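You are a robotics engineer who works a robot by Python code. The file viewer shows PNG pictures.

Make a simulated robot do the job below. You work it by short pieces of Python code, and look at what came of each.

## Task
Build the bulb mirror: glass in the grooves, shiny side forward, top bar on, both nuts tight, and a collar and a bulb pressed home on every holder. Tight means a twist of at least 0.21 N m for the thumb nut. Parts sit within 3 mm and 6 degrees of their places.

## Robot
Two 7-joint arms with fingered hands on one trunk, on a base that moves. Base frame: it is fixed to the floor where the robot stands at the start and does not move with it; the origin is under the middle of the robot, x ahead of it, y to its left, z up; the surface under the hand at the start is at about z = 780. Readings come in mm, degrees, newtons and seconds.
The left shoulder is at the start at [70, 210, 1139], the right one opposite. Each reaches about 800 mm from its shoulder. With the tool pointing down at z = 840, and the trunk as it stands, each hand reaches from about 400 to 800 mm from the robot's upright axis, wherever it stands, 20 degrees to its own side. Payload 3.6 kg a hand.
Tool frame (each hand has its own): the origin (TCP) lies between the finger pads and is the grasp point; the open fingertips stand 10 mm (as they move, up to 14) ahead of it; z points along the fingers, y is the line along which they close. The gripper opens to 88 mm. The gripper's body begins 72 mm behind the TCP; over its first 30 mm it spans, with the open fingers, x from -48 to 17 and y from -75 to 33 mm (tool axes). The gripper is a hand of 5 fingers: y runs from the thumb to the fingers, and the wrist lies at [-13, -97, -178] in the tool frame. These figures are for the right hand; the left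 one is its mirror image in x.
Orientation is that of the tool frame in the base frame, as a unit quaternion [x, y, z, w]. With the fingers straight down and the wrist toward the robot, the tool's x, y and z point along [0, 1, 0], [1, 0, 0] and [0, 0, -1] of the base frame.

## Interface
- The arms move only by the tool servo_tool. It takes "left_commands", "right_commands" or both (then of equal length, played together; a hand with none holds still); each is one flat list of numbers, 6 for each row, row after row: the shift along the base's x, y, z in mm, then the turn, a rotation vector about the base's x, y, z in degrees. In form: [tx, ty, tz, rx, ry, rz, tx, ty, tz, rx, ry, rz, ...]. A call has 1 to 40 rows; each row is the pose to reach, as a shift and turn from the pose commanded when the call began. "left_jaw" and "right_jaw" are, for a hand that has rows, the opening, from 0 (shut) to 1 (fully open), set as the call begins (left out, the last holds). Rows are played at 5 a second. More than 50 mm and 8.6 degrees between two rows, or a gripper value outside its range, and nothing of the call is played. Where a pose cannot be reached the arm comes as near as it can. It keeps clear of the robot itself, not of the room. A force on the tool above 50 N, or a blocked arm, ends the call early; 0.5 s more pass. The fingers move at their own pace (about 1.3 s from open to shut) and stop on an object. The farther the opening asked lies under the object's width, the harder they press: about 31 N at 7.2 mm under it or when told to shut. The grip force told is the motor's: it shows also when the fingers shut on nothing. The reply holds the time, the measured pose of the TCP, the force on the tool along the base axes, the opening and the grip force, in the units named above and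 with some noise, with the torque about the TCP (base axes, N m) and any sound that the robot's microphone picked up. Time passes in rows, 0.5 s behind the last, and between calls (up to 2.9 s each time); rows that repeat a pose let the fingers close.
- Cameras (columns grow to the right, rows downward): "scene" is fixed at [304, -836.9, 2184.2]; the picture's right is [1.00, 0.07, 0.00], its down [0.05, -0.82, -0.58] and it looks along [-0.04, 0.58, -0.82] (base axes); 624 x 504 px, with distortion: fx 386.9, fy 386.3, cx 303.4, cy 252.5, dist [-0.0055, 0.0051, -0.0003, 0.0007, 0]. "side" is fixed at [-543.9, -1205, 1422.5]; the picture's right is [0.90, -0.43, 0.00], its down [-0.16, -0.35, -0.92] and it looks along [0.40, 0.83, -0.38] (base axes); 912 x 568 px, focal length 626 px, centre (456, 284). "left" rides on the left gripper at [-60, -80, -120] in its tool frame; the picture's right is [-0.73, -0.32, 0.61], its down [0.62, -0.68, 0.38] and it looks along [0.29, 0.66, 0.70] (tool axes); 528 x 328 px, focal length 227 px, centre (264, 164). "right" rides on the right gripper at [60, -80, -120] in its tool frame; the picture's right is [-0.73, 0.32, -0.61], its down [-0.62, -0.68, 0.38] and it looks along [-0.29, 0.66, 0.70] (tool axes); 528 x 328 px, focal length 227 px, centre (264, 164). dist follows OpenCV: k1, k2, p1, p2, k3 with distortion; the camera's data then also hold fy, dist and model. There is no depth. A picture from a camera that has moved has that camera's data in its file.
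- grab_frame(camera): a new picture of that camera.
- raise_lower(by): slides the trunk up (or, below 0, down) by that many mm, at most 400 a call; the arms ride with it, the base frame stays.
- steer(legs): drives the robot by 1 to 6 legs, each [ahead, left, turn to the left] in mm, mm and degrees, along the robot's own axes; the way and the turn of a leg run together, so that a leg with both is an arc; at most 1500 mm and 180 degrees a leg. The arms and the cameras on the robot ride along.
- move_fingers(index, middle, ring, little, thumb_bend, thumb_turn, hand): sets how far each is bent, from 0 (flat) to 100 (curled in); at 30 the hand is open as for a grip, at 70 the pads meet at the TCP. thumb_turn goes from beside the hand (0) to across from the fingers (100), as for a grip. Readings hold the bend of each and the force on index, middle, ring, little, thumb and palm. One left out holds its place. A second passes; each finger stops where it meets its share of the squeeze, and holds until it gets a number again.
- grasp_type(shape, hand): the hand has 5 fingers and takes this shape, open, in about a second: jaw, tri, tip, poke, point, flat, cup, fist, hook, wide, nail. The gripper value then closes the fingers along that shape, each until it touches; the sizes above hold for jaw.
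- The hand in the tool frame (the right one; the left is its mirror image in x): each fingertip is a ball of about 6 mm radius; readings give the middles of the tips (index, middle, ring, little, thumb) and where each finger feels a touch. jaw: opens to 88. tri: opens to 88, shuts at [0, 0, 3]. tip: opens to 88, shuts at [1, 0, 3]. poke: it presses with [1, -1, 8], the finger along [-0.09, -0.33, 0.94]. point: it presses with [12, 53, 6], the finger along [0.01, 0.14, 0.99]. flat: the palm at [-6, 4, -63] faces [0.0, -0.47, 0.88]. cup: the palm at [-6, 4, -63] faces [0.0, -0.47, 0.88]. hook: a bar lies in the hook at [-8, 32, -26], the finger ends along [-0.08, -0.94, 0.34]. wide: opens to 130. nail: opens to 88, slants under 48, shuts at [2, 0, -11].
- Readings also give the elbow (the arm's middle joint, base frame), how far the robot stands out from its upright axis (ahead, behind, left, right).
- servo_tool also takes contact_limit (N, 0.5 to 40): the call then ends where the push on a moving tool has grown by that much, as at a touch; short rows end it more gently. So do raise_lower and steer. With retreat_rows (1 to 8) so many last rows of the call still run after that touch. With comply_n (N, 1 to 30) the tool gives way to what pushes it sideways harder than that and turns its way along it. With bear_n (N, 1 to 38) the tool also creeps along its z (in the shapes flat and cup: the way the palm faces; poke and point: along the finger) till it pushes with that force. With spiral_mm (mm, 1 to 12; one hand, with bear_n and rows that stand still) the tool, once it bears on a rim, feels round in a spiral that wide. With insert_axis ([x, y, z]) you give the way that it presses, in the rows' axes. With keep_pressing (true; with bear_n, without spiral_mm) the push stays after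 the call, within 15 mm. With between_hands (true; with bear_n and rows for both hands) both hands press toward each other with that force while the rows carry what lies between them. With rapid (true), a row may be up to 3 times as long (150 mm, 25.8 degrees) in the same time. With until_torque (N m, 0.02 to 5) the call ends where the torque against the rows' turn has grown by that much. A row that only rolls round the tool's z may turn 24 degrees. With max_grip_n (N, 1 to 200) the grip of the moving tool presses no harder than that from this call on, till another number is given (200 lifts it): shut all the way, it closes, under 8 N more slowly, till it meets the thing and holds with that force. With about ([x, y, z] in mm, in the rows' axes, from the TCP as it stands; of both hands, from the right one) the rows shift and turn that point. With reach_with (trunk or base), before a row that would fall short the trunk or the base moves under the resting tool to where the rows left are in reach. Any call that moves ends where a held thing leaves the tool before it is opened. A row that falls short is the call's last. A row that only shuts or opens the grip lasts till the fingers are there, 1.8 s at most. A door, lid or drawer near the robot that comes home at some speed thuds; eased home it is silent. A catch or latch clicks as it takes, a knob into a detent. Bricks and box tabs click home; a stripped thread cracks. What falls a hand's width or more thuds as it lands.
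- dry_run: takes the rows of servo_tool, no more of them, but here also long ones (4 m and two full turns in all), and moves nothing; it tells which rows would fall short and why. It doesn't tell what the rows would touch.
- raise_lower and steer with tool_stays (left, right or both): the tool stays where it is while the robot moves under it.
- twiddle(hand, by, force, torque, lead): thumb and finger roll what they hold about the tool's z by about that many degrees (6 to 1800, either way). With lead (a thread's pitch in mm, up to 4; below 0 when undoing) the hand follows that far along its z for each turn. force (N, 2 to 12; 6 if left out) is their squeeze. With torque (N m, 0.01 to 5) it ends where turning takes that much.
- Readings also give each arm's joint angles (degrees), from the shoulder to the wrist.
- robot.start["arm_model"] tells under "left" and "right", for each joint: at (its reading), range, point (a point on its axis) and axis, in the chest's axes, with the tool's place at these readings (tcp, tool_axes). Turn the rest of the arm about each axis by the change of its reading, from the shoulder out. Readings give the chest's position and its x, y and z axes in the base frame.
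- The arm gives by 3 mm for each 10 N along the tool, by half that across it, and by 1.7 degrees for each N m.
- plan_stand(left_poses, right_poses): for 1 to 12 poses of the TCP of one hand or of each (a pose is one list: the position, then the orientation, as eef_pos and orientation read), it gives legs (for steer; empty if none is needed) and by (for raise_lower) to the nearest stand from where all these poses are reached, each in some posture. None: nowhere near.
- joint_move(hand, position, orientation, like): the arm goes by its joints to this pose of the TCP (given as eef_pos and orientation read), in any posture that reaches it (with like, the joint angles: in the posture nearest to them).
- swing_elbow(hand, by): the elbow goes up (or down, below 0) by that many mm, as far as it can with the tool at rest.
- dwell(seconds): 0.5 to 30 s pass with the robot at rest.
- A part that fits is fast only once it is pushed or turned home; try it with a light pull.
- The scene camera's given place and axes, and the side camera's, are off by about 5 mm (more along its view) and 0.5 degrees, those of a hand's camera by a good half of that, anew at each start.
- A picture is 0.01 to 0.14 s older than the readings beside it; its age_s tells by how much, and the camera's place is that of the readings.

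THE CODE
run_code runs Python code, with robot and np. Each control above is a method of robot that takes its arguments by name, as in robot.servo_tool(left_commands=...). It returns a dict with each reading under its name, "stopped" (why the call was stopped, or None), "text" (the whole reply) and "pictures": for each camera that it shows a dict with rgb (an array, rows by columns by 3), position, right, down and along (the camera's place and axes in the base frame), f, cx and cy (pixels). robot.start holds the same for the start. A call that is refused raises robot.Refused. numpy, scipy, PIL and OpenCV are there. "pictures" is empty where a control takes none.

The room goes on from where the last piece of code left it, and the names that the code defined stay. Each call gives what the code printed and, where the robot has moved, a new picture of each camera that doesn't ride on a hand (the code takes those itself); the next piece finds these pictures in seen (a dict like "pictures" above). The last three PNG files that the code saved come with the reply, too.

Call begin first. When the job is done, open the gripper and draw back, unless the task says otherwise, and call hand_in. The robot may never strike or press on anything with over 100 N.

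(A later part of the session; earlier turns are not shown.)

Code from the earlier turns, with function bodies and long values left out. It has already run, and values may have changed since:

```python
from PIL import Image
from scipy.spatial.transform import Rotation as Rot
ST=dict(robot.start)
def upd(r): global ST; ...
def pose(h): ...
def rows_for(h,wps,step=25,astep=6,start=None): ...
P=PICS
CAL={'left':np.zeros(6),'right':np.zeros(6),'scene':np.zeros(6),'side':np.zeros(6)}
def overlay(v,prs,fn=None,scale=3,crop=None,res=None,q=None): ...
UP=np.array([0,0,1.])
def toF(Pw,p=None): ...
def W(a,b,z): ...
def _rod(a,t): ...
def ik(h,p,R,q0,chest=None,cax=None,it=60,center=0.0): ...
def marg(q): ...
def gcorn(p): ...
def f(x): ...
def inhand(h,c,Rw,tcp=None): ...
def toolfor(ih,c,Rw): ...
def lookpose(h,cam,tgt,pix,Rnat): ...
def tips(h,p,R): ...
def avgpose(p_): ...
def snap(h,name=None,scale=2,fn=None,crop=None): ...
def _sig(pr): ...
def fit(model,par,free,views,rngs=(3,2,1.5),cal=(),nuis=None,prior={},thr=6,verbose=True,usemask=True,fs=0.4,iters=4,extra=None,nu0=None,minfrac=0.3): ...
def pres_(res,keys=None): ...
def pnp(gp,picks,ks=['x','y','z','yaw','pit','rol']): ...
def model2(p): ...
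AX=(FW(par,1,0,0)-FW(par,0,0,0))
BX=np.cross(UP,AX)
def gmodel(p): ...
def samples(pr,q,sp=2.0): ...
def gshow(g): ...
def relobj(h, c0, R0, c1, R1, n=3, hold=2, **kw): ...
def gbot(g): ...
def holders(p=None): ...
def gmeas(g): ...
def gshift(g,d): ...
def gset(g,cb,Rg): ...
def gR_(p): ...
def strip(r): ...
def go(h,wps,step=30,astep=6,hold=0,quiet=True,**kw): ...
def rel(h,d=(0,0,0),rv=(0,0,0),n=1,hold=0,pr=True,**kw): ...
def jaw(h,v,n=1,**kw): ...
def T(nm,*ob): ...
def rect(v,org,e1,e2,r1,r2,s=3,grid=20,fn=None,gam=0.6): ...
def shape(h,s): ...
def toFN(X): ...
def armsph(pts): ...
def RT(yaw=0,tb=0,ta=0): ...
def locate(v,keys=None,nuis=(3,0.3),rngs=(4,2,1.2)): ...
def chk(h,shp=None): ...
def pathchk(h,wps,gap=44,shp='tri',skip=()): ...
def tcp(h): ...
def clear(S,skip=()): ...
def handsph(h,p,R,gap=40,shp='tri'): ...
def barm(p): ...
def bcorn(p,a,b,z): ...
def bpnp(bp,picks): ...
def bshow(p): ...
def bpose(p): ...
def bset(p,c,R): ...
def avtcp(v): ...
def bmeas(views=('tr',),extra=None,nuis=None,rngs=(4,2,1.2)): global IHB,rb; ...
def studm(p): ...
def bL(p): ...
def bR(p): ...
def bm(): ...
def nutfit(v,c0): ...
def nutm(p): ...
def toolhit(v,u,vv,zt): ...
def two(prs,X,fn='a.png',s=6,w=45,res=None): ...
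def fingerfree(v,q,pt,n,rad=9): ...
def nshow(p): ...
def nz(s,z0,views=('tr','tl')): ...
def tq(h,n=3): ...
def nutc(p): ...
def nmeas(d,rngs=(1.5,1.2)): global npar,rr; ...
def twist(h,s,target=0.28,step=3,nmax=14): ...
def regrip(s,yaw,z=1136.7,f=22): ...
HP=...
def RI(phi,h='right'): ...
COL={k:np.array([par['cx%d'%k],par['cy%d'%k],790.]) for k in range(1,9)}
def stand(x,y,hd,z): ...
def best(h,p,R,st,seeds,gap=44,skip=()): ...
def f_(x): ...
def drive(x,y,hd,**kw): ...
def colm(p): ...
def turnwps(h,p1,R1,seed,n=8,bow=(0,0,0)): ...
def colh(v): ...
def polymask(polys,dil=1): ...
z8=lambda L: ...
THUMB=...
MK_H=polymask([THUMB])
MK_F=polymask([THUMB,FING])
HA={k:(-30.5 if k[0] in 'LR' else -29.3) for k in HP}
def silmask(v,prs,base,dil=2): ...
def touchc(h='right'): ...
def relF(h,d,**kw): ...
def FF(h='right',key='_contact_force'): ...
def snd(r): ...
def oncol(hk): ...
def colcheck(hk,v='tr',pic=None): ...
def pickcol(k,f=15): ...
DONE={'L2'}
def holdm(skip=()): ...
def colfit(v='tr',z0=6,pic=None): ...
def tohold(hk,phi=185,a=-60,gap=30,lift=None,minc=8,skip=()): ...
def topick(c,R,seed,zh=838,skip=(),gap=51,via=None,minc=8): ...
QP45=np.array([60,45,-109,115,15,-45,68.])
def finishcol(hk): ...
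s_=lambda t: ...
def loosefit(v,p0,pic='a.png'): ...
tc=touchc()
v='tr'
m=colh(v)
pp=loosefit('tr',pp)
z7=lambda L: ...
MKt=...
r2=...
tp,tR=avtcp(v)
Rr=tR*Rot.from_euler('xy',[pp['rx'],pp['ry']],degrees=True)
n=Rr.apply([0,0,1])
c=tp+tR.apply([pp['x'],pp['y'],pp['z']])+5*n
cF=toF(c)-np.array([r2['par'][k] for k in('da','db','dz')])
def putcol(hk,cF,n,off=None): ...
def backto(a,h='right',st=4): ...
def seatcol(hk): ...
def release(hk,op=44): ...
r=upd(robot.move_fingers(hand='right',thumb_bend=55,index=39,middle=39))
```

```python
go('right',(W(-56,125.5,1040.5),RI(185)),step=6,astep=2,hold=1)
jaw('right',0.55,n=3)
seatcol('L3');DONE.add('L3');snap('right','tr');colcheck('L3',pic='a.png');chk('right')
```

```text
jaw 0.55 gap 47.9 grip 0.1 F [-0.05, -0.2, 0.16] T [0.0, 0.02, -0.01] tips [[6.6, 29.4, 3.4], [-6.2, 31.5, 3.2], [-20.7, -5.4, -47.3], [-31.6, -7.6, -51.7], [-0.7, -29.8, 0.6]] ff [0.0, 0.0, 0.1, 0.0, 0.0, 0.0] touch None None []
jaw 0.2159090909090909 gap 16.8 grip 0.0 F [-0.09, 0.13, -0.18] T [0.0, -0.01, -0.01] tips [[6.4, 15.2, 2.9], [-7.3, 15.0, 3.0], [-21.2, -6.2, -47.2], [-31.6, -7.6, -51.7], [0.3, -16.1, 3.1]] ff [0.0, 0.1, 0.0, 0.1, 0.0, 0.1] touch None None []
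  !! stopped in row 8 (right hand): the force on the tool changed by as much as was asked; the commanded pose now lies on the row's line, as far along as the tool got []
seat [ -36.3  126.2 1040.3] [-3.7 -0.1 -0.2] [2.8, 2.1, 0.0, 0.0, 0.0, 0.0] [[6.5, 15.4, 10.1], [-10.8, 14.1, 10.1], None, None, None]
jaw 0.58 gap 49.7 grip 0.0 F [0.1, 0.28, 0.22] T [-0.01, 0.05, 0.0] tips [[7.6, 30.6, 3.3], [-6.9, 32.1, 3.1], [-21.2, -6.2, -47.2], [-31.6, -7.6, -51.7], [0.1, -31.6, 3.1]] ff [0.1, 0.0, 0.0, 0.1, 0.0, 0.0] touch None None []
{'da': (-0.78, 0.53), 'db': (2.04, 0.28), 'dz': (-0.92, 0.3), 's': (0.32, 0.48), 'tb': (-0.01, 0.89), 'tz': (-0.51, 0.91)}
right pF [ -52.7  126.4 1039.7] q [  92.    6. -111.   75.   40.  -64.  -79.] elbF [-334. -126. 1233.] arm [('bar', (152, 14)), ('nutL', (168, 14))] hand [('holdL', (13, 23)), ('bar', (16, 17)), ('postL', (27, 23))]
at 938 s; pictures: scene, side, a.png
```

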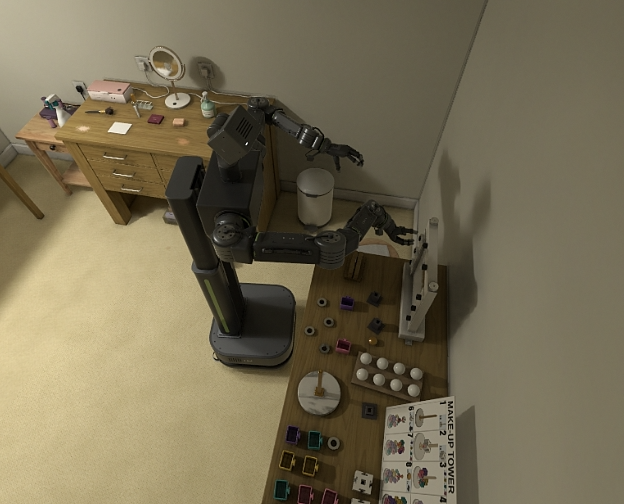

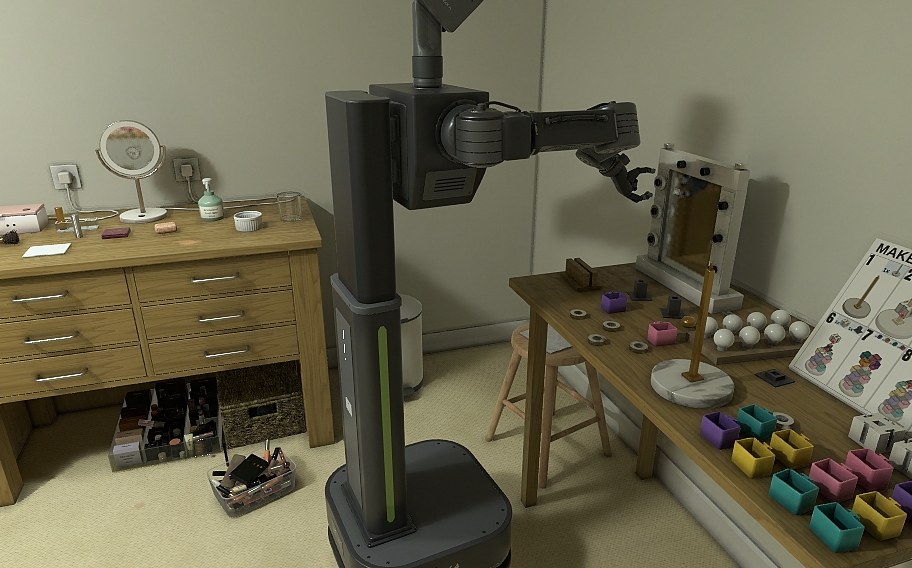

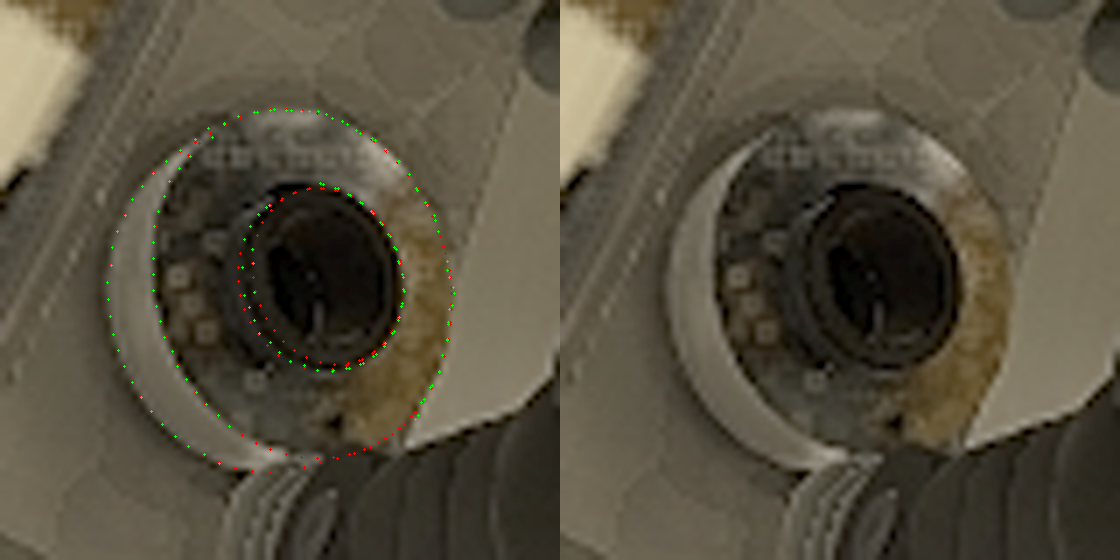

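```python
ok=topick(toF(COL[4]),RT(50),QP45) and pickcol(4) and tohold('TL')
print(ok)
if ok: snap('right','tr');cF,n=colfit(pic='a.png')
```

```text
path hand (30, 'holdL', 23, [-70.0, 126.0, 1041.0]) arm (168, 'bar', 14) margin 10 q end [  98.   12. -117.   95.   39.  -70.  -66.]
q1 [  85.   57. -107.  113.   63.  -37.   26.] 0.0
path hand (79, 'holdL', 23, [-118.0, 95.0, 1035.0]) arm (135, 'rod', 9) margin 9 q end [  79.   58. -100.  113.   63.  -40.   23.]
right pF [-232.   -54.7  936.7] q [ 64.  58. -80. 114.  61. -49.  19.] elbF [-438. -381. 1155.] arm [('rod', (119, 8)), ('bar', (205, 14))] hand [('purple', (106, 17)), ('sp2', (110, 23)), ('stand', (126, 20))]
path hand (38, 'purple', 22, [-353.0, -75.0, 838.0]) arm (120, 'rod', 9) margin 12 q end [ 44.  66. -87. 127.  27. -40.  39.]
right pF [-353.1  -74.6  838. ] q [ 42.  66. -84. 127.  28. -41.  37.] elbF [-503. -412. 1119.] arm [('rod', (142, 9)), ('col6', (180, 14))] hand [('purple', (39, 22)), ('col4', (43, 17)), ('table', (48, 20))]
collar 4 [-351.8  -75.1  790. ] moved [ 1.  -0.3  0. ] n 81
touch z 790.0 True [[6.5, 15.4, 10.1], [-10.8, 14.1, 10.1], None, None, None]
jaw 0.0 gap 30.5 grip 11.9 F [0.02, -0.13, -0.09] T [0.01, -0.03, 0.0] tips [[6.8, 21.1, 3.4], [-7.5, 19.9, 3.6], [-21.5, -6.0, -50.9], [-29.8, -6.2, -55.6], [0.4, -23.0, 2.0]] ff [5.5, 4.4, 0.1, 0.0, 10.0, 0.1] touch [[6.8, 18.0, 2.8], [-5.9, 16.1, 2.6], None, None, [-0.1, -19.9, 2.8]] None []
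gap 28.3 [7.6, 6.0, 0.1, 0.1, 13.9, 0.0]
path hand (33, 'purple', 23, [-326.0, -73.0, 855.0]) arm (126, 'rod', 9) margin 19 q end [ 56.  65. -83. 123.  49. -43.  26.]
q1 [ 113.   22. -124.  107.   45.  -65.  -66.] 0.0
path hand (73, 'purple', 20, [-284.0, -68.0, 905.0]) arm (126, 'rod', 8) margin 15 q end [ 112.   22. -122.  107.   45.  -66.  -66.]
path hand (21, 'bar', 20, [-60.0, 45.0, 1103.0]) arm (170, 'bar', 14) margin 12 q end [ 105.   21. -117.   93.   46.  -62.  -78.]
right pF [ -59.5   43.2 1104.1] q [ 103.   22. -113.   94.   44.  -64.  -79.] elbF [-342. -212. 1287.] arm [('bar', (172, 14)), ('nutL', (195, 14))] hand [('bar', (20, 20)), ('glass', (47, 20)), ('postL', (56, 23))]
True
touch [ 4.9 -0.5 18.3] {'x': (0.75, 0.29), 'y': (-0.39, 0.37), 'z': (5.97, 0.54), 'rx': (0.98, 0.89), 'ry': (-2.98, 1.22)}
{'da': (-0.65, 0.21), 'db': (0.61, 0.12), 'dz': (0.04, 0.16)}
[('R2', 12), ('R3', 60), ('TR', 47), ('TL', 14), ('L1', 18), ('L1m', 7)]
collar back centre F [ -48.3   42.6 1104.5] normal deg [3.  1.5]
at 968 s; pictures: scene, side, a.png
```

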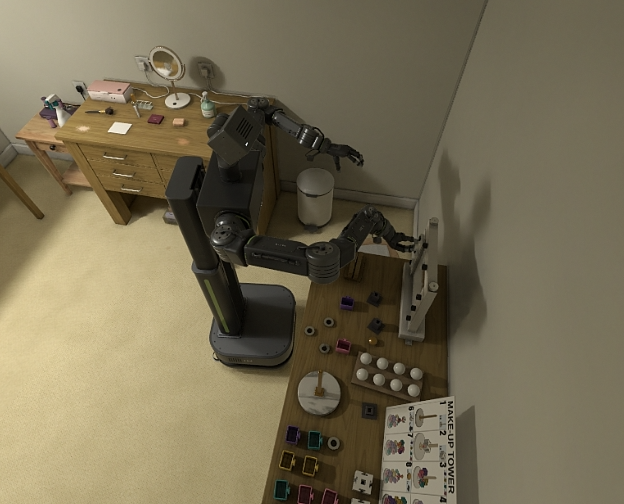

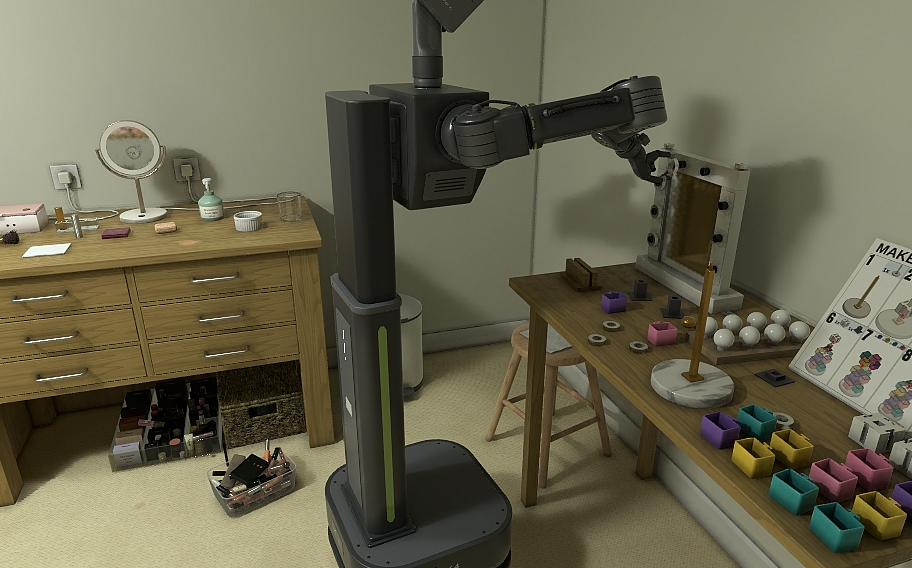

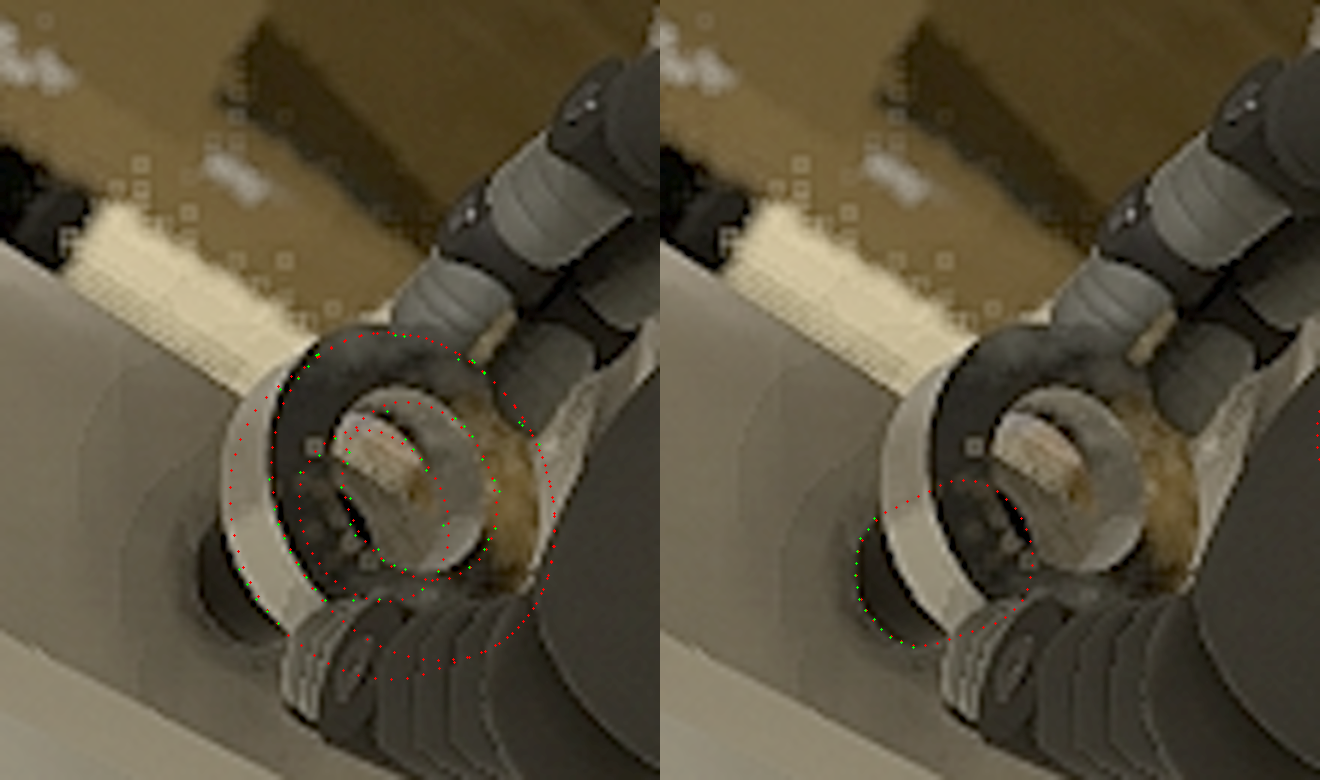

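```python
def upd(r):
    for k in('right_touch','left_touch'):
        if k not in r and 'right_eef_pos' in r: ST[k]=None
    for k,v in r.items():
        if k!='pictures': ST[k]=v
    return r
def touchc(h='right'):
    t=[x for x in (ST.get(h+'_touch') or []) if x is not None]
    if len(t)!=3: return None
    t=np.array(t);A=np.c_[2*t[:,:2],np.ones(3)];s=np.linalg.solve(A,(t[:,:2]**2).sum(1));return s[0],s[1],np.sqrt(s[2]+s[0]**2+s[1]**2)
def colfit(v='tr',z0=6,pic=None):
    tc=touchc();m=colh(v);P[v]['mask']=MK_H;y0=tc[1] if tc else -0.5;bf=None
    for x0 in(-2,-0.5,1,2.5,4):
      for dy in(-0.8,0.8):
        p0=dict(x=x0,y=y0+dy,z=z0,rx=0,ry=-0.5)
        r1=fit(m,p0,list(p0),[v],rngs=(2.5,1.5,1),prior=dict(x=(0.5,2.5),y=(y0,1),z=(z0,0.7),rx=(0,3),ry=(0,3)),thr=5,verbose=False,minfrac=0.15,iters=3)
        sc=(np.abs(np.concatenate(r1['rs']))<0.35).sum()
        if bf is None or sc>bf[0]: bf=(sc,r1)
    r1=bf[1]
    P[v]['mask']=silmask(v,[m(r1['par'])['ob'][0]],MK_F)
    try: r2=fit(holdm(),dict(da=0,db=0.8,dz=0),['da','db','dz'],[v],rngs=(3,2,1.2),prior=dict(da=(0,0.8),db=(0.5,1.2),dz=(0,1.2)),thr=5,verbose=False,minfrac=0.2)
    except ValueError: r2=dict(par=dict(da=0,db=0.5,dz=0),sig={},obs=[],cal=CAL,nu={v:np.zeros(6)})
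    print('inliers',bf[0],'touch',None if tc is None else np.round(tc,1),end=' ');pres_(r1);pres_(r2);print([(o[1],len(o[2])) for o in r2['obs']])
    if pic:
        a=overlay(v,m(r1['par']),None,6,(185,125,295,255),res=r1);b=overlay(v,holdm()(r2['par']),None,6,(185,125,295,255),res=r2)
        Image.fromarray(np.hstack([a,b])).save(pic)
    tp,tR=avtcp(v);p=r1['par'];Rr=tR*Rot.from_euler('xy',[p['rx'],p['ry']],degrees=True);n=Rr.apply([0,0,1]);c=tp+tR.apply([p['x'],p['y'],p['z']])+5*n
    cF=toF(c)-np.array([r2['par'][k] for k in('da','db','dz')]);print('collar back centre F',np.round(cF,2),'normal deg',np.round(np.degrees([n@BX,n[2]]),1))
    return cF,n
cF,n=colfit(pic='a.png')
```

```text
inliers 87 touch [ 4.9 -0.5 18.3] {'x': (2.57, 0.21), 'y': (-0.02, 0.33), 'z': (5.94, 0.48), 'rx': (0.39, 0.66), 'ry': (0.73, 0.7)}
{'da': (-0.65, 0.22), 'db': (0.63, 0.12), 'dz': (0.06, 0.16)}
[('R2', 12), ('R3', 60), ('TR', 48), ('TL', 13), ('L1', 18), ('L1m', 6)]
collar back centre F [ -48.3   40.5 1103.8] normal deg [-0.7  0.6]
at 968 s; pictures: a.png
```

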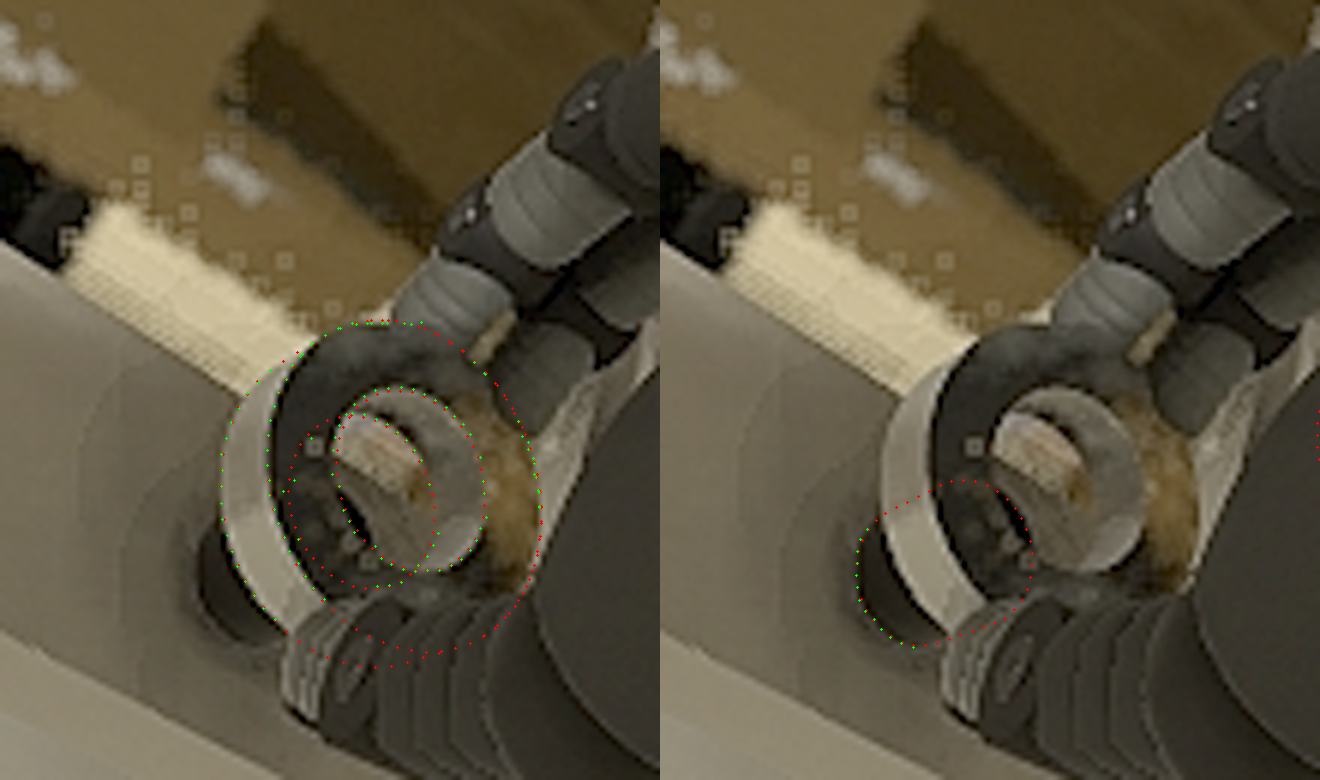

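```python
def finishcol(hk):
    ok=putcol(hk,cF,n);print(ok)
    if ok and release(hk):
        DONE.add(hk);snap('right','tr');colcheck(hk,pic='a.png');chk('right');return True
    return False
finishcol('TL')
```

```text
!! stopped in row 20 (right hand): the force on the tool changed by as much as was asked; the commanded pose now lies on the row's line, as far along as the tool got []
stop at [ -26.4   48.  1102.5] collar back -14.9 depth 14.4 [-1.9 -0.2  0.2] [8.4, 5.8, 0.1, 0.0, 13.9, 0.0]
True
jaw 0.5 gap 44.3 grip 0.0 F [-0.55, 0.22, 0.01] T [-0.03, 0.04, 0.01] tips [[6.9, 27.2, 3.2], [-6.7, 28.0, 3.4], [-21.4, -5.6, -47.2], [-30.6, -6.7, -52.3], [0.3, -29.0, 2.6]] ff [0.0, 0.0, 0.0, 0.1, 0.0, 0.0] touch None None []
jaw 0.2159090909090909 gap 19.4 grip 0.1 F [0.13, -0.03, -0.06] T [0.02, -0.01, -0.02] tips [[7.3, 15.2, 2.5], [-7.4, 15.0, 1.8], [-21.1, -6.2, -45.8], [-31.0, -6.9, -50.5], [0.3, -15.4, 1.8]] ff [0.0, 0.0, 0.0, 0.0, 0.0, 0.1] touch None None []
  !! stopped in row 9 (right hand): the force on the tool changed by as much as was asked; the commanded pose now lies on the row's line, as far along as the tool got []
seat [ -36.    46.2 1103.2] [-4.3 -0.5 -0.2] [4.8, 0.7, 0.0, 0.1, 0.1, 0.0] [[7.9, 15.9, 9.9], [-11.0, 14.4, 9.3], None, None, None]
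jaw 0.58 gap 50.7 grip 0.0 F [-0.21, 0.09, -0.08] T [-0.03, 0.0, -0.01] tips [[8.1, 30.8, 4.1], [-6.4, 32.0, 3.5], [-21.1, -6.2, -45.8], [-31.0, -6.9, -50.5], [-0.5, -32.0, 1.9]] ff [0.0, 0.0, 0.0, 0.1, 0.0, 0.0] touch None None []
{'da': (-0.72, 0.54), 'db': (1.45, 0.28), 'dz': (-1.18, 0.3), 's': (0.61, 0.5), 'tb': (-0.55, 0.91), 'tz': (-0.39, 0.89)}
right pF [ -54.    45.5 1102.6] q [ 102.   22. -113.   92.   44.  -63.  -80.] elbF [-341. -207. 1288.] arm [('bar', (167, 14)), ('nutL', (189, 14))] hand [('bar', (16, 23)), ('glass', (42, 23)), ('postL', (50, 23))]
at 986 s; pictures: scene, side, b.png, a.png
```

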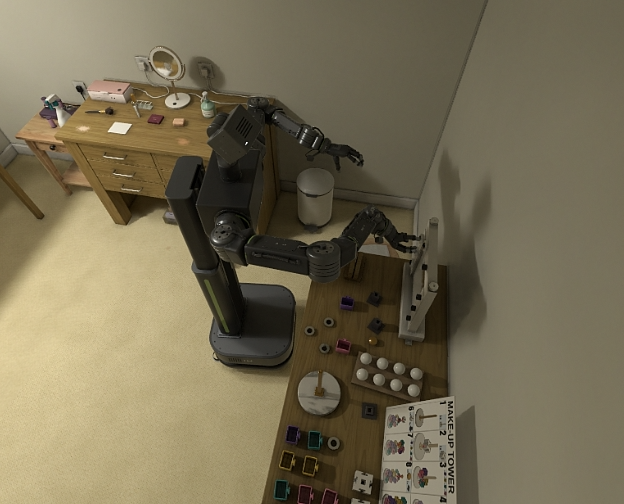

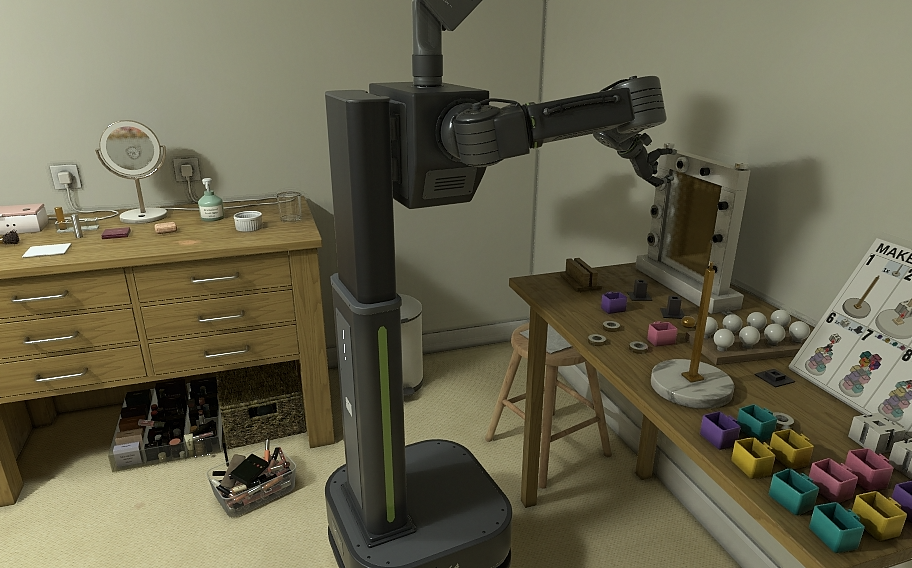

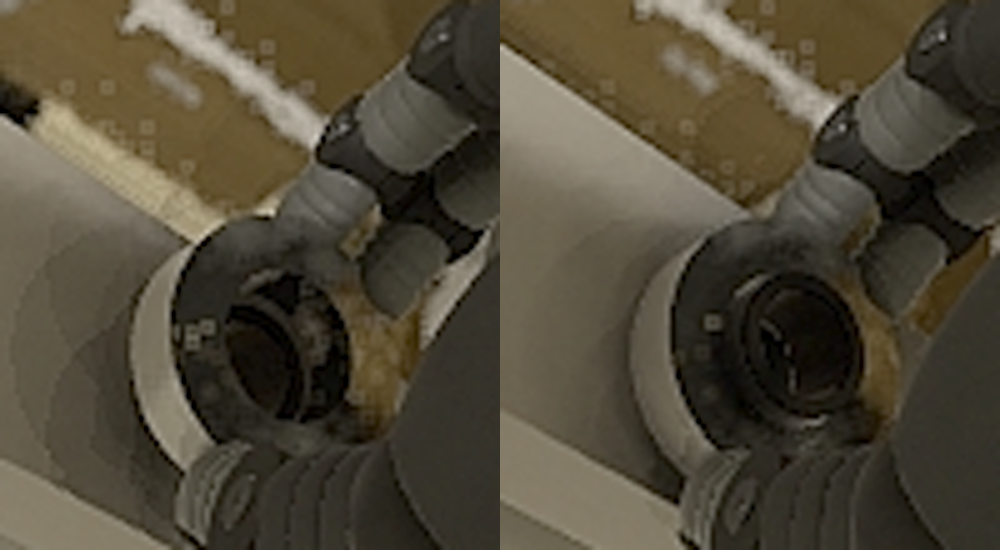

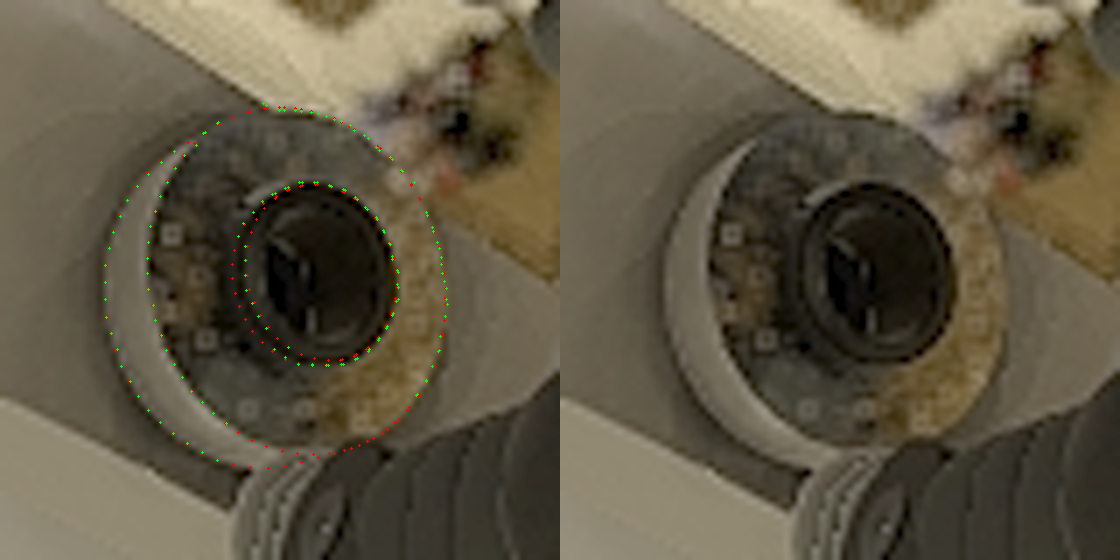

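```python
ARMMIN=65
def pathchk(h,wps,gap=44,shp='tri',skip=()):
    p,R=pose(h);q=np.array(ST[h+'_joint angles']);worst=[];wa=[];mm=99
    for row in rows_for(h,wps,20,6):
        pp=p+row[:3];RR=Rot.from_rotvec(np.radians(row[3:]))*R
        q,e,pts=ik(h,pp,RR,q,center=4,it=14);mm=min(mm,marg(q) if e<5 else -e)
        c=clear(handsph(h,pp,RR,gap,shp),skip)[0];worst.append((c[1][0],c[0],c[1][1],np.round(toF(pp)).tolist()));c=clear(armsph(pts),skip)[0];wa.append((c[1][0],c[0],c[1][1]))
    print('path hand',min(worst),'arm',min(wa),'margin',round(mm),'q end',np.round(q))
    if min(wa)[0]<ARMMIN or mm<0: print('  ARM TOO NEAR / OUT OF REACH');return -1
    return min(worst)[0]
ok=topick(toF(COL[5]),RT(22),np.array([55,67,-103,118,10,-42,78.])) and pickcol(5) and tohold('TR')
print(ok)
if ok: snap('right','tr');cF,n=colfit(pic='a.png')
```

```text
path hand (32, 'bar', 23, [-71.0, 45.0, 1104.0]) arm (181, 'bar', 14) margin 12 q end [ 101.   22. -122.  104.   34.  -67.  -63.]
q1 [  78.   65. -100.  121.   42.  -51.   59.] 0.0
path hand (81, 'bar', 17, [-119.0, 32.0, 1037.0]) arm (141, 'rod', 10) margin 12 q end [  79.   65. -101.  121.   42.  -51.   60.]
right pF [-229.6 -109.5  935.6] q [ 60.  64. -78. 121.  42. -57.  52.] elbF [-467. -404. 1160.] arm [('rod', (129, 9)), ('bar', (237, 14))] hand [('purple', (106, 20)), ('sp1', (113, 23)), ('sp2', (121, 20))]
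path hand (37, 'purple', 20, [-311.0, -156.0, 838.0]) arm (131, 'rod', 10) margin 15 q end [ 43.  73. -85. 124.  16. -44.  67.]
right pF [-311.7 -155.7  838.2] q [ 44.  73. -86. 124.  16. -44.  67.] elbF [-521. -432. 1152.] arm [('rod', (136, 11)), ('col6', (174, 14))] hand [('purple', (37, 20)), ('col5', (44, 23)), ('table', (48, 23))]
collar 5 [-310.6 -156.6  790. ] moved [ 0.4 -0.3  0. ] n 87
touch z 789.9 True [None, [-9.8, 30.8, 10.0], None, None, None]
jaw 0.0 gap 28.5 grip 15.2 F [-0.18, 0.09, 0.16] T [0.0, 0.01, 0.05] tips [[6.3, 19.7, 3.1], [-7.4, 19.1, 2.5], [-21.2, -5.0, -50.3], [-30.0, -7.1, -55.8], [0.1, -23.2, 2.3]] ff [7.7, 6.2, 0.1, 0.0, 14.0, 0.0] touch [[7.0, 17.2, 3.4], [-6.3, 16.4, 3.2], None, None, [0.0, -18.9, 2.3]] None []
gap 28.3 [7.7, 6.1, 0.1, 0.0, 14.0, 0.0]
path hand (42, 'purple', 20, [-300.0, -156.0, 843.0]) arm (124, 'rod', 11) margin 21 q end [ 53.  73. -82. 122.  35. -47.  54.]
q1 [ 110.   37. -120.  114.   39.  -66.  -73.] 0.0
path hand (76, 'bar', 20, [-115.0, -36.0, 1104.0]) arm (125, 'rod', 11) margin 15 q end [ 109.   38. -119.  114.   39.  -66.  -74.]
path hand (21, 'bar', 20, [-60.0, -45.0, 1103.0]) arm (170, 'bar', 14) margin 12 q end [ 101.   38. -110.  102.   40.  -61.  -86.]
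right pF [ -58.7  -44.8 1102. ] q [  99.   39. -107.  102.   39.  -63.  -88.] elbF [-366. -296. 1262.] arm [('bar', (172, 14)), ('nutR', (197, 14))] hand [('bar', (20, 20)), ('glass', (47, 20)), ('postR', (57, 20))]
True
inliers 81 touch [ 3.1 -0.8 18.6] {'x': (1.63, 0.21), 'y': (-0.29, 0.34), 'z': (5.64, 0.49), 'rx': (0.29, 0.68), 'ry': (0.96, 0.71)}
{'da': (0.28, 0.17), 'db': (1.41, 0.11), 'dz': (-0.19, 0.16)}
[('R1', 29), ('R2', 34), ('R3', 43), ('TR', 16), ('TL', 36), ('TLm', 11)]
collar back centre F [ -48.   -47.1 1102.3] normal deg [-0.9  0.4]
at 1016 s; pictures: scene, side, a.png
```

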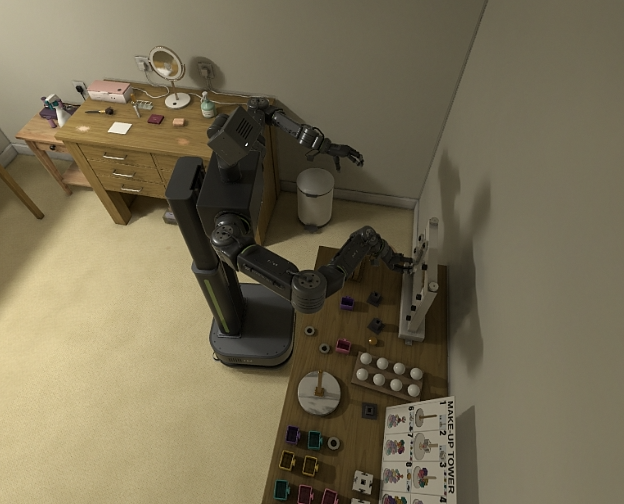

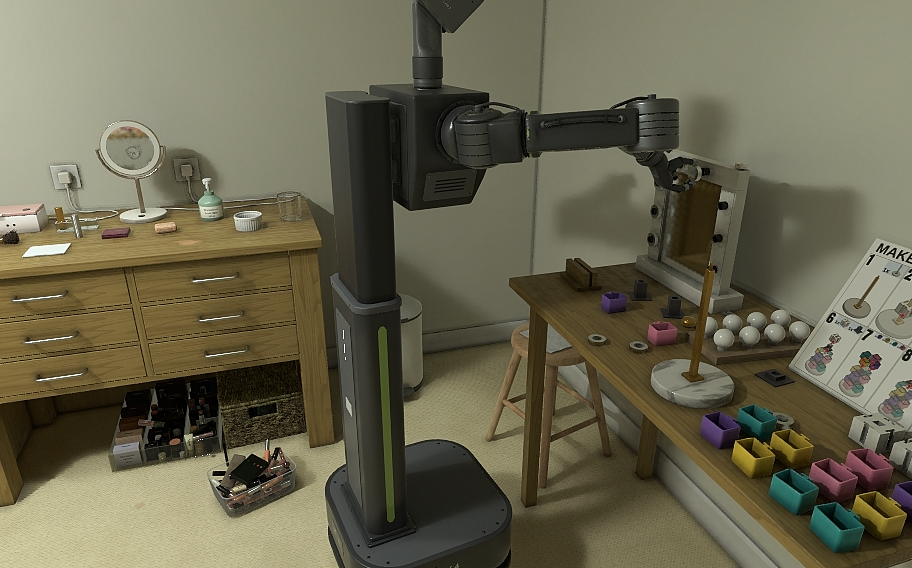

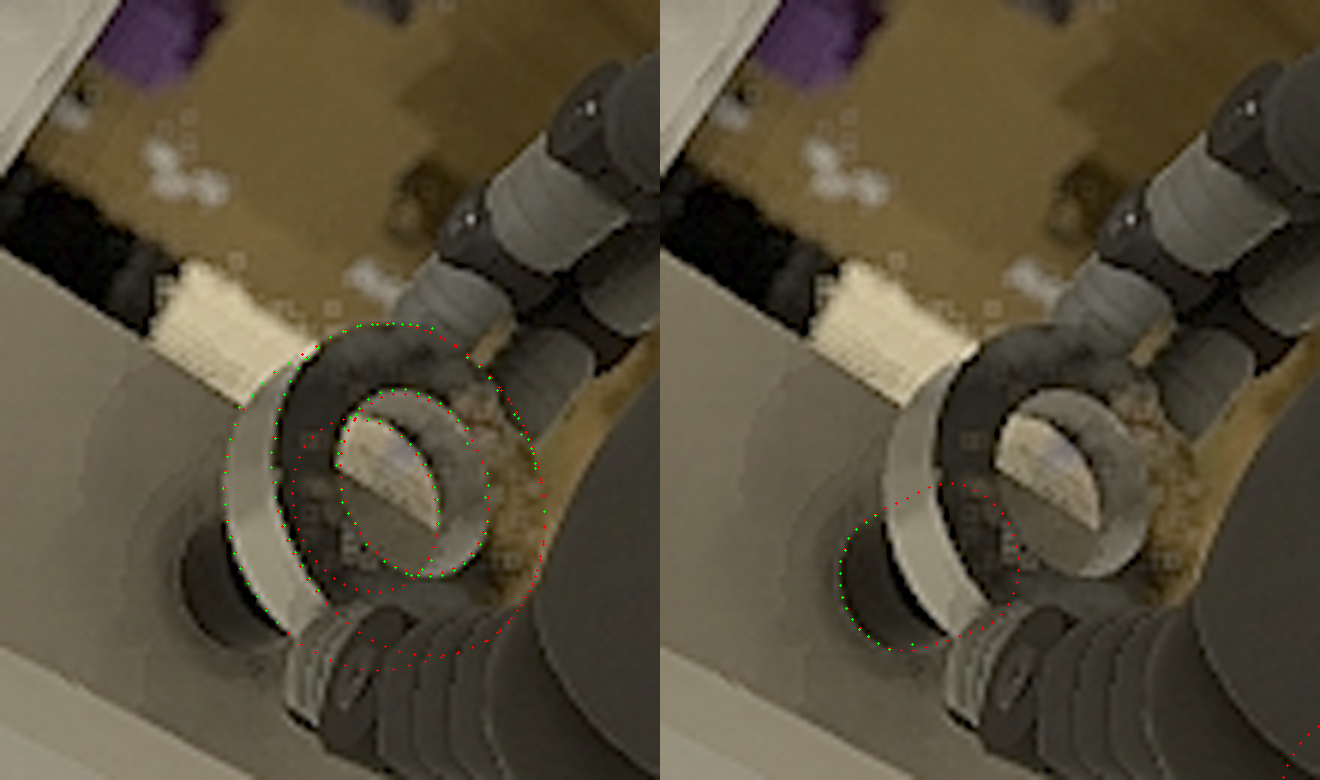

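```python
finishcol('TR')
```

```text
!! stopped in row 21 (right hand): the force on the tool changed by as much as was asked; the commanded pose now lies on the row's line, as far along as the tool got []
stop at [ -26.3  -41.4 1103.1] collar back -16.0 depth 13.3 [-2.5  0.5 -0.4] [8.0, 7.2, 0.0, 0.0, 14.2, 0.0]
True
jaw 0.5 gap 43.6 grip 0.0 F [-0.73, 0.14, 0.11] T [0.03, -0.02, 0.0] tips [[7.4, 27.0, 2.9], [-7.5, 28.3, 3.2], [-20.5, -6.1, -46.7], [-30.0, -7.5, -52.4], [0.0, -28.8, 1.6]] ff [0.1, 0.0, 0.0, 0.0, 0.0, 0.0] touch None None []
jaw 0.2159090909090909 gap 18.2 grip 0.1 F [0.18, 0.16, -0.12] T [0.0, 0.05, -0.01] tips [[6.9, 15.1, 3.1], [-7.7, 14.6, 2.7], [-21.1, -5.7, -46.3], [-30.3, -6.3, -51.8], [-0.2, -14.7, 3.7]] ff [0.0, 0.0, 0.1, 0.0, 0.1, 0.0] touch None None []
seat [ -35.8  -44.5 1102.3] [-7.6 -0.1 -1.1] [10.1, 0.0, 0.0, 0.1, 0.2, 0.0] [[6.8, 16.5, 10.4], None, None, None, None]
jaw 0.58 gap 52.1 grip 0.0 F [-0.22, -0.02, 0.18] T [0.01, 0.01, 0.01] tips [[8.6, 31.3, 4.0], [-8.1, 31.1, 3.5], [-21.2, -6.0, -46.1], [-30.3, -6.3, -51.8], [-1.1, -33.3, 3.4]] ff [0.0, 0.0, 0.0, 0.0, 0.1, 0.0] touch None None []
{'da': (-0.22, 0.54), 'db': (1.83, 0.28), 'dz': (-0.45, 0.3), 's': (0.7, 0.49), 'tb': (-0.26, 0.9), 'tz': (-0.53, 0.86)}
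right pF [ -54.4  -45.2 1103.6] q [  98.   39. -106.  101.   39.  -63.  -89.] elbF [-365. -295. 1259.] arm [('bar', (167, 14)), ('nutR', (192, 14))] hand [('bar', (17, 23)), ('glass', (42, 20)), ('postR', (55, 20))]
at 1035 s; pictures: scene, side, b.png, a.png
```

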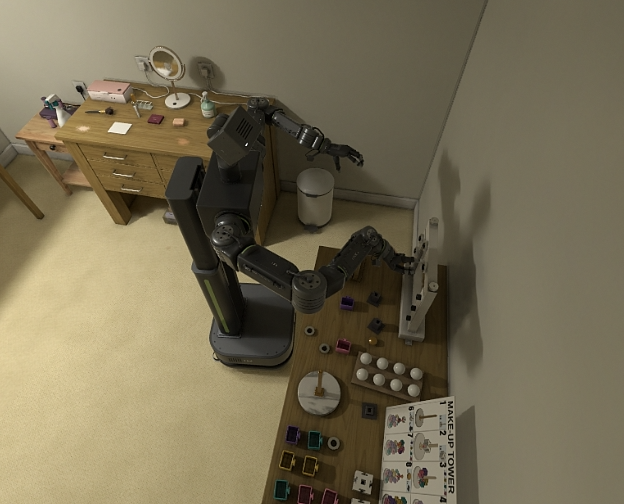

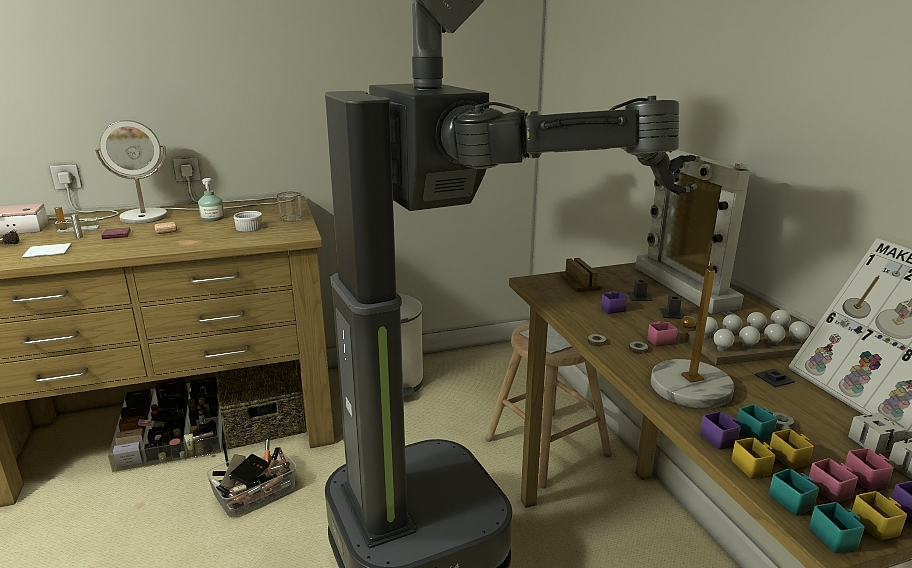

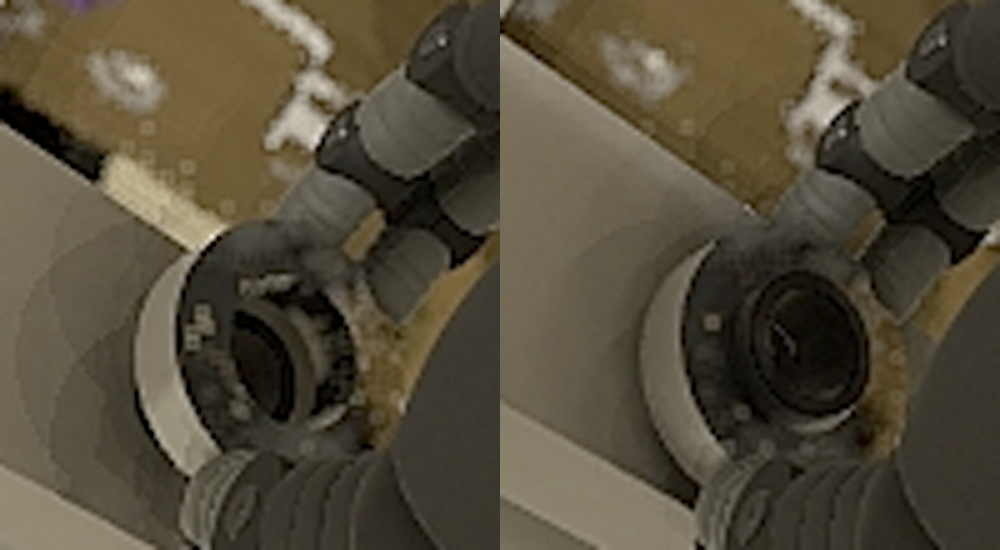

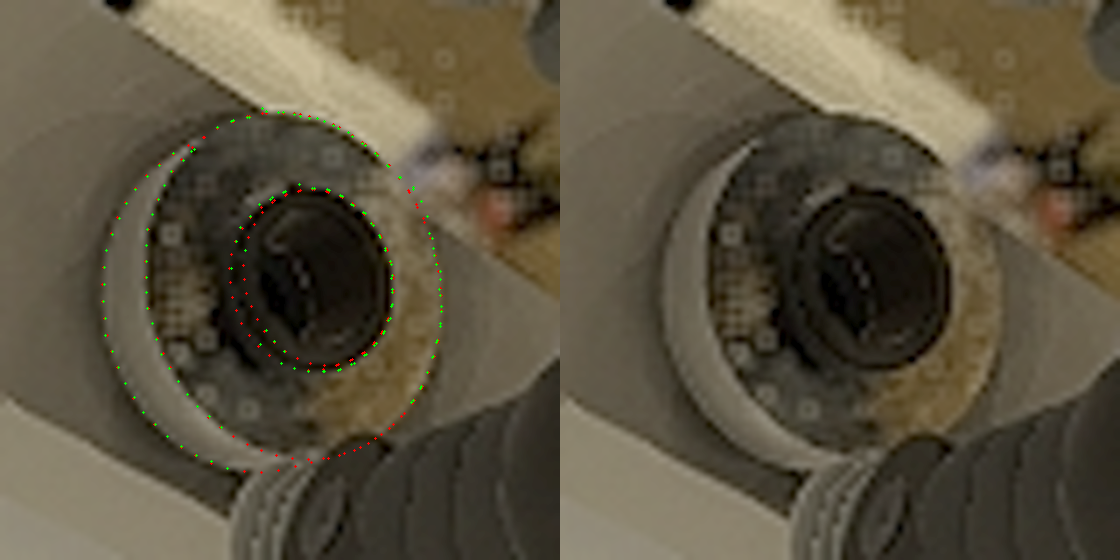

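```python
ok=topick(toF(COL[6]),RT(25),np.array([48,80,-102,122,0,-35,78.])) and pickcol(6) and tohold('R3')
print(ok)
if ok: snap('right','tr');cF,n=colfit(pic='a.png')
```

```text
path hand (33, 'bar', 23, [-71.0, -45.0, 1105.0]) arm (182, 'bar', 14) margin 12 q end [  96.   39. -115.  112.   28.  -68.  -73.]
q1 [ 73.  71. -94. 120.  48. -47.  47.] 0.0
path hand (80, 'bar', 17, [-119.0, -39.0, 1037.0]) arm (131, 'rod', 11) margin 12 q end [ 74.  71. -95. 120.  48. -47.  48.]
right pF [-231.1 -145.6  935.9] q [ 58.  71. -76. 120.  48. -51.  43.] elbF [-492. -424. 1168.] arm [('rod', (127, 10)), ('bar', (239, 14))] hand [('purple', (110, 20)), ('sp1', (113, 23)), ('pink', (120, 17))]
path hand (44, 'col6', 20, [-378.0, -207.0, 838.0]) arm (129, 'rod', 11) margin 7 q end [ 37.  87. -89. 132.   3. -34.  74.]
right pF [-376.  -208.3  836.1] q [ 34.  87. -87. 132.   4. -34.  73.] elbF [-575. -460. 1195.] arm [('rod', (165, 13)), ('table', (190, 14))] hand [('col6', (42, 17)), ('table', (46, 20)), ('pink', (66, 22))]
collar 6 [-376.4 -207.6  790. ] moved [ 1.3 -0.8  0. ] n 82
touch z 791.8 True None
jaw 0.0 gap 27.8 grip 14.6 F [-0.07, -0.19, 0.08] T [-0.01, -0.03, 0.01] tips [[7.3, 18.5, 3.4], [-6.9, 19.4, 3.2], [-20.9, -6.2, -52.2], [-30.2, -6.5, -56.8], [-0.5, -24.4, 1.6]] ff [7.8, 7.0, 0.1, 0.0, 13.8, 0.1] touch [[5.5, 15.7, 4.3], [-7.0, 16.0, 2.5], None, None, [-1.5, -19.8, 1.8]] None []
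gap 27.7 [7.7, 7.0, 0.1, 0.0, 13.9, 0.0]
path hand (53, 'table', 23, [-365.0, -207.0, 843.0]) arm (133, 'rod', 13) margin 13 q end [ 44.  87. -78. 130.  34. -37.  51.]
q1 [  93.   51. -111.  116.   26.  -63.  -81.] 0.0
path hand (76, 'holdR', 20, [-115.0, -100.0, 1040.0]) arm (137, 'rod', 13) margin 13 q end [  87.   52. -104.  116.   25.  -65.  -85.]
path hand (20, 'holdR', 20, [-60.0, -125.0, 1039.0]) arm (141, 'rod', 8) margin 18 q end [ 81.  52. -96. 103.  28. -56. -95.]
right pF [ -62.4 -125.1 1038.1] q [ 80.  52. -95. 104.  28. -58. -96.] elbF [-406. -354. 1196.] arm [('rod', (140, 8)), ('bar', (162, 14))] hand [('holdR', (22, 20)), ('bar', (31, 17)), ('postR', (36, 20))]
True
inliers 72 touch [-0.6 -1.8 18.5] {'x': (-2.02, 0.23), 'y': (-1.7, 0.37), 'z': (5.56, 0.52), 'rx': (0.19, 0.8), 'ry': (-0.14, 0.77)}
{'da': (-0.79, 0.29), 'db': (0.74, 0.18), 'dz': (-0.37, 0.19)}
[('R1', 28), ('R2', 25), ('R3', 18), ('TR', 13)]
collar back centre F [ -50.4 -123.9 1040.7] normal deg [0.1 0. ]
at 1065 s; pictures: scene, side, a.png
```

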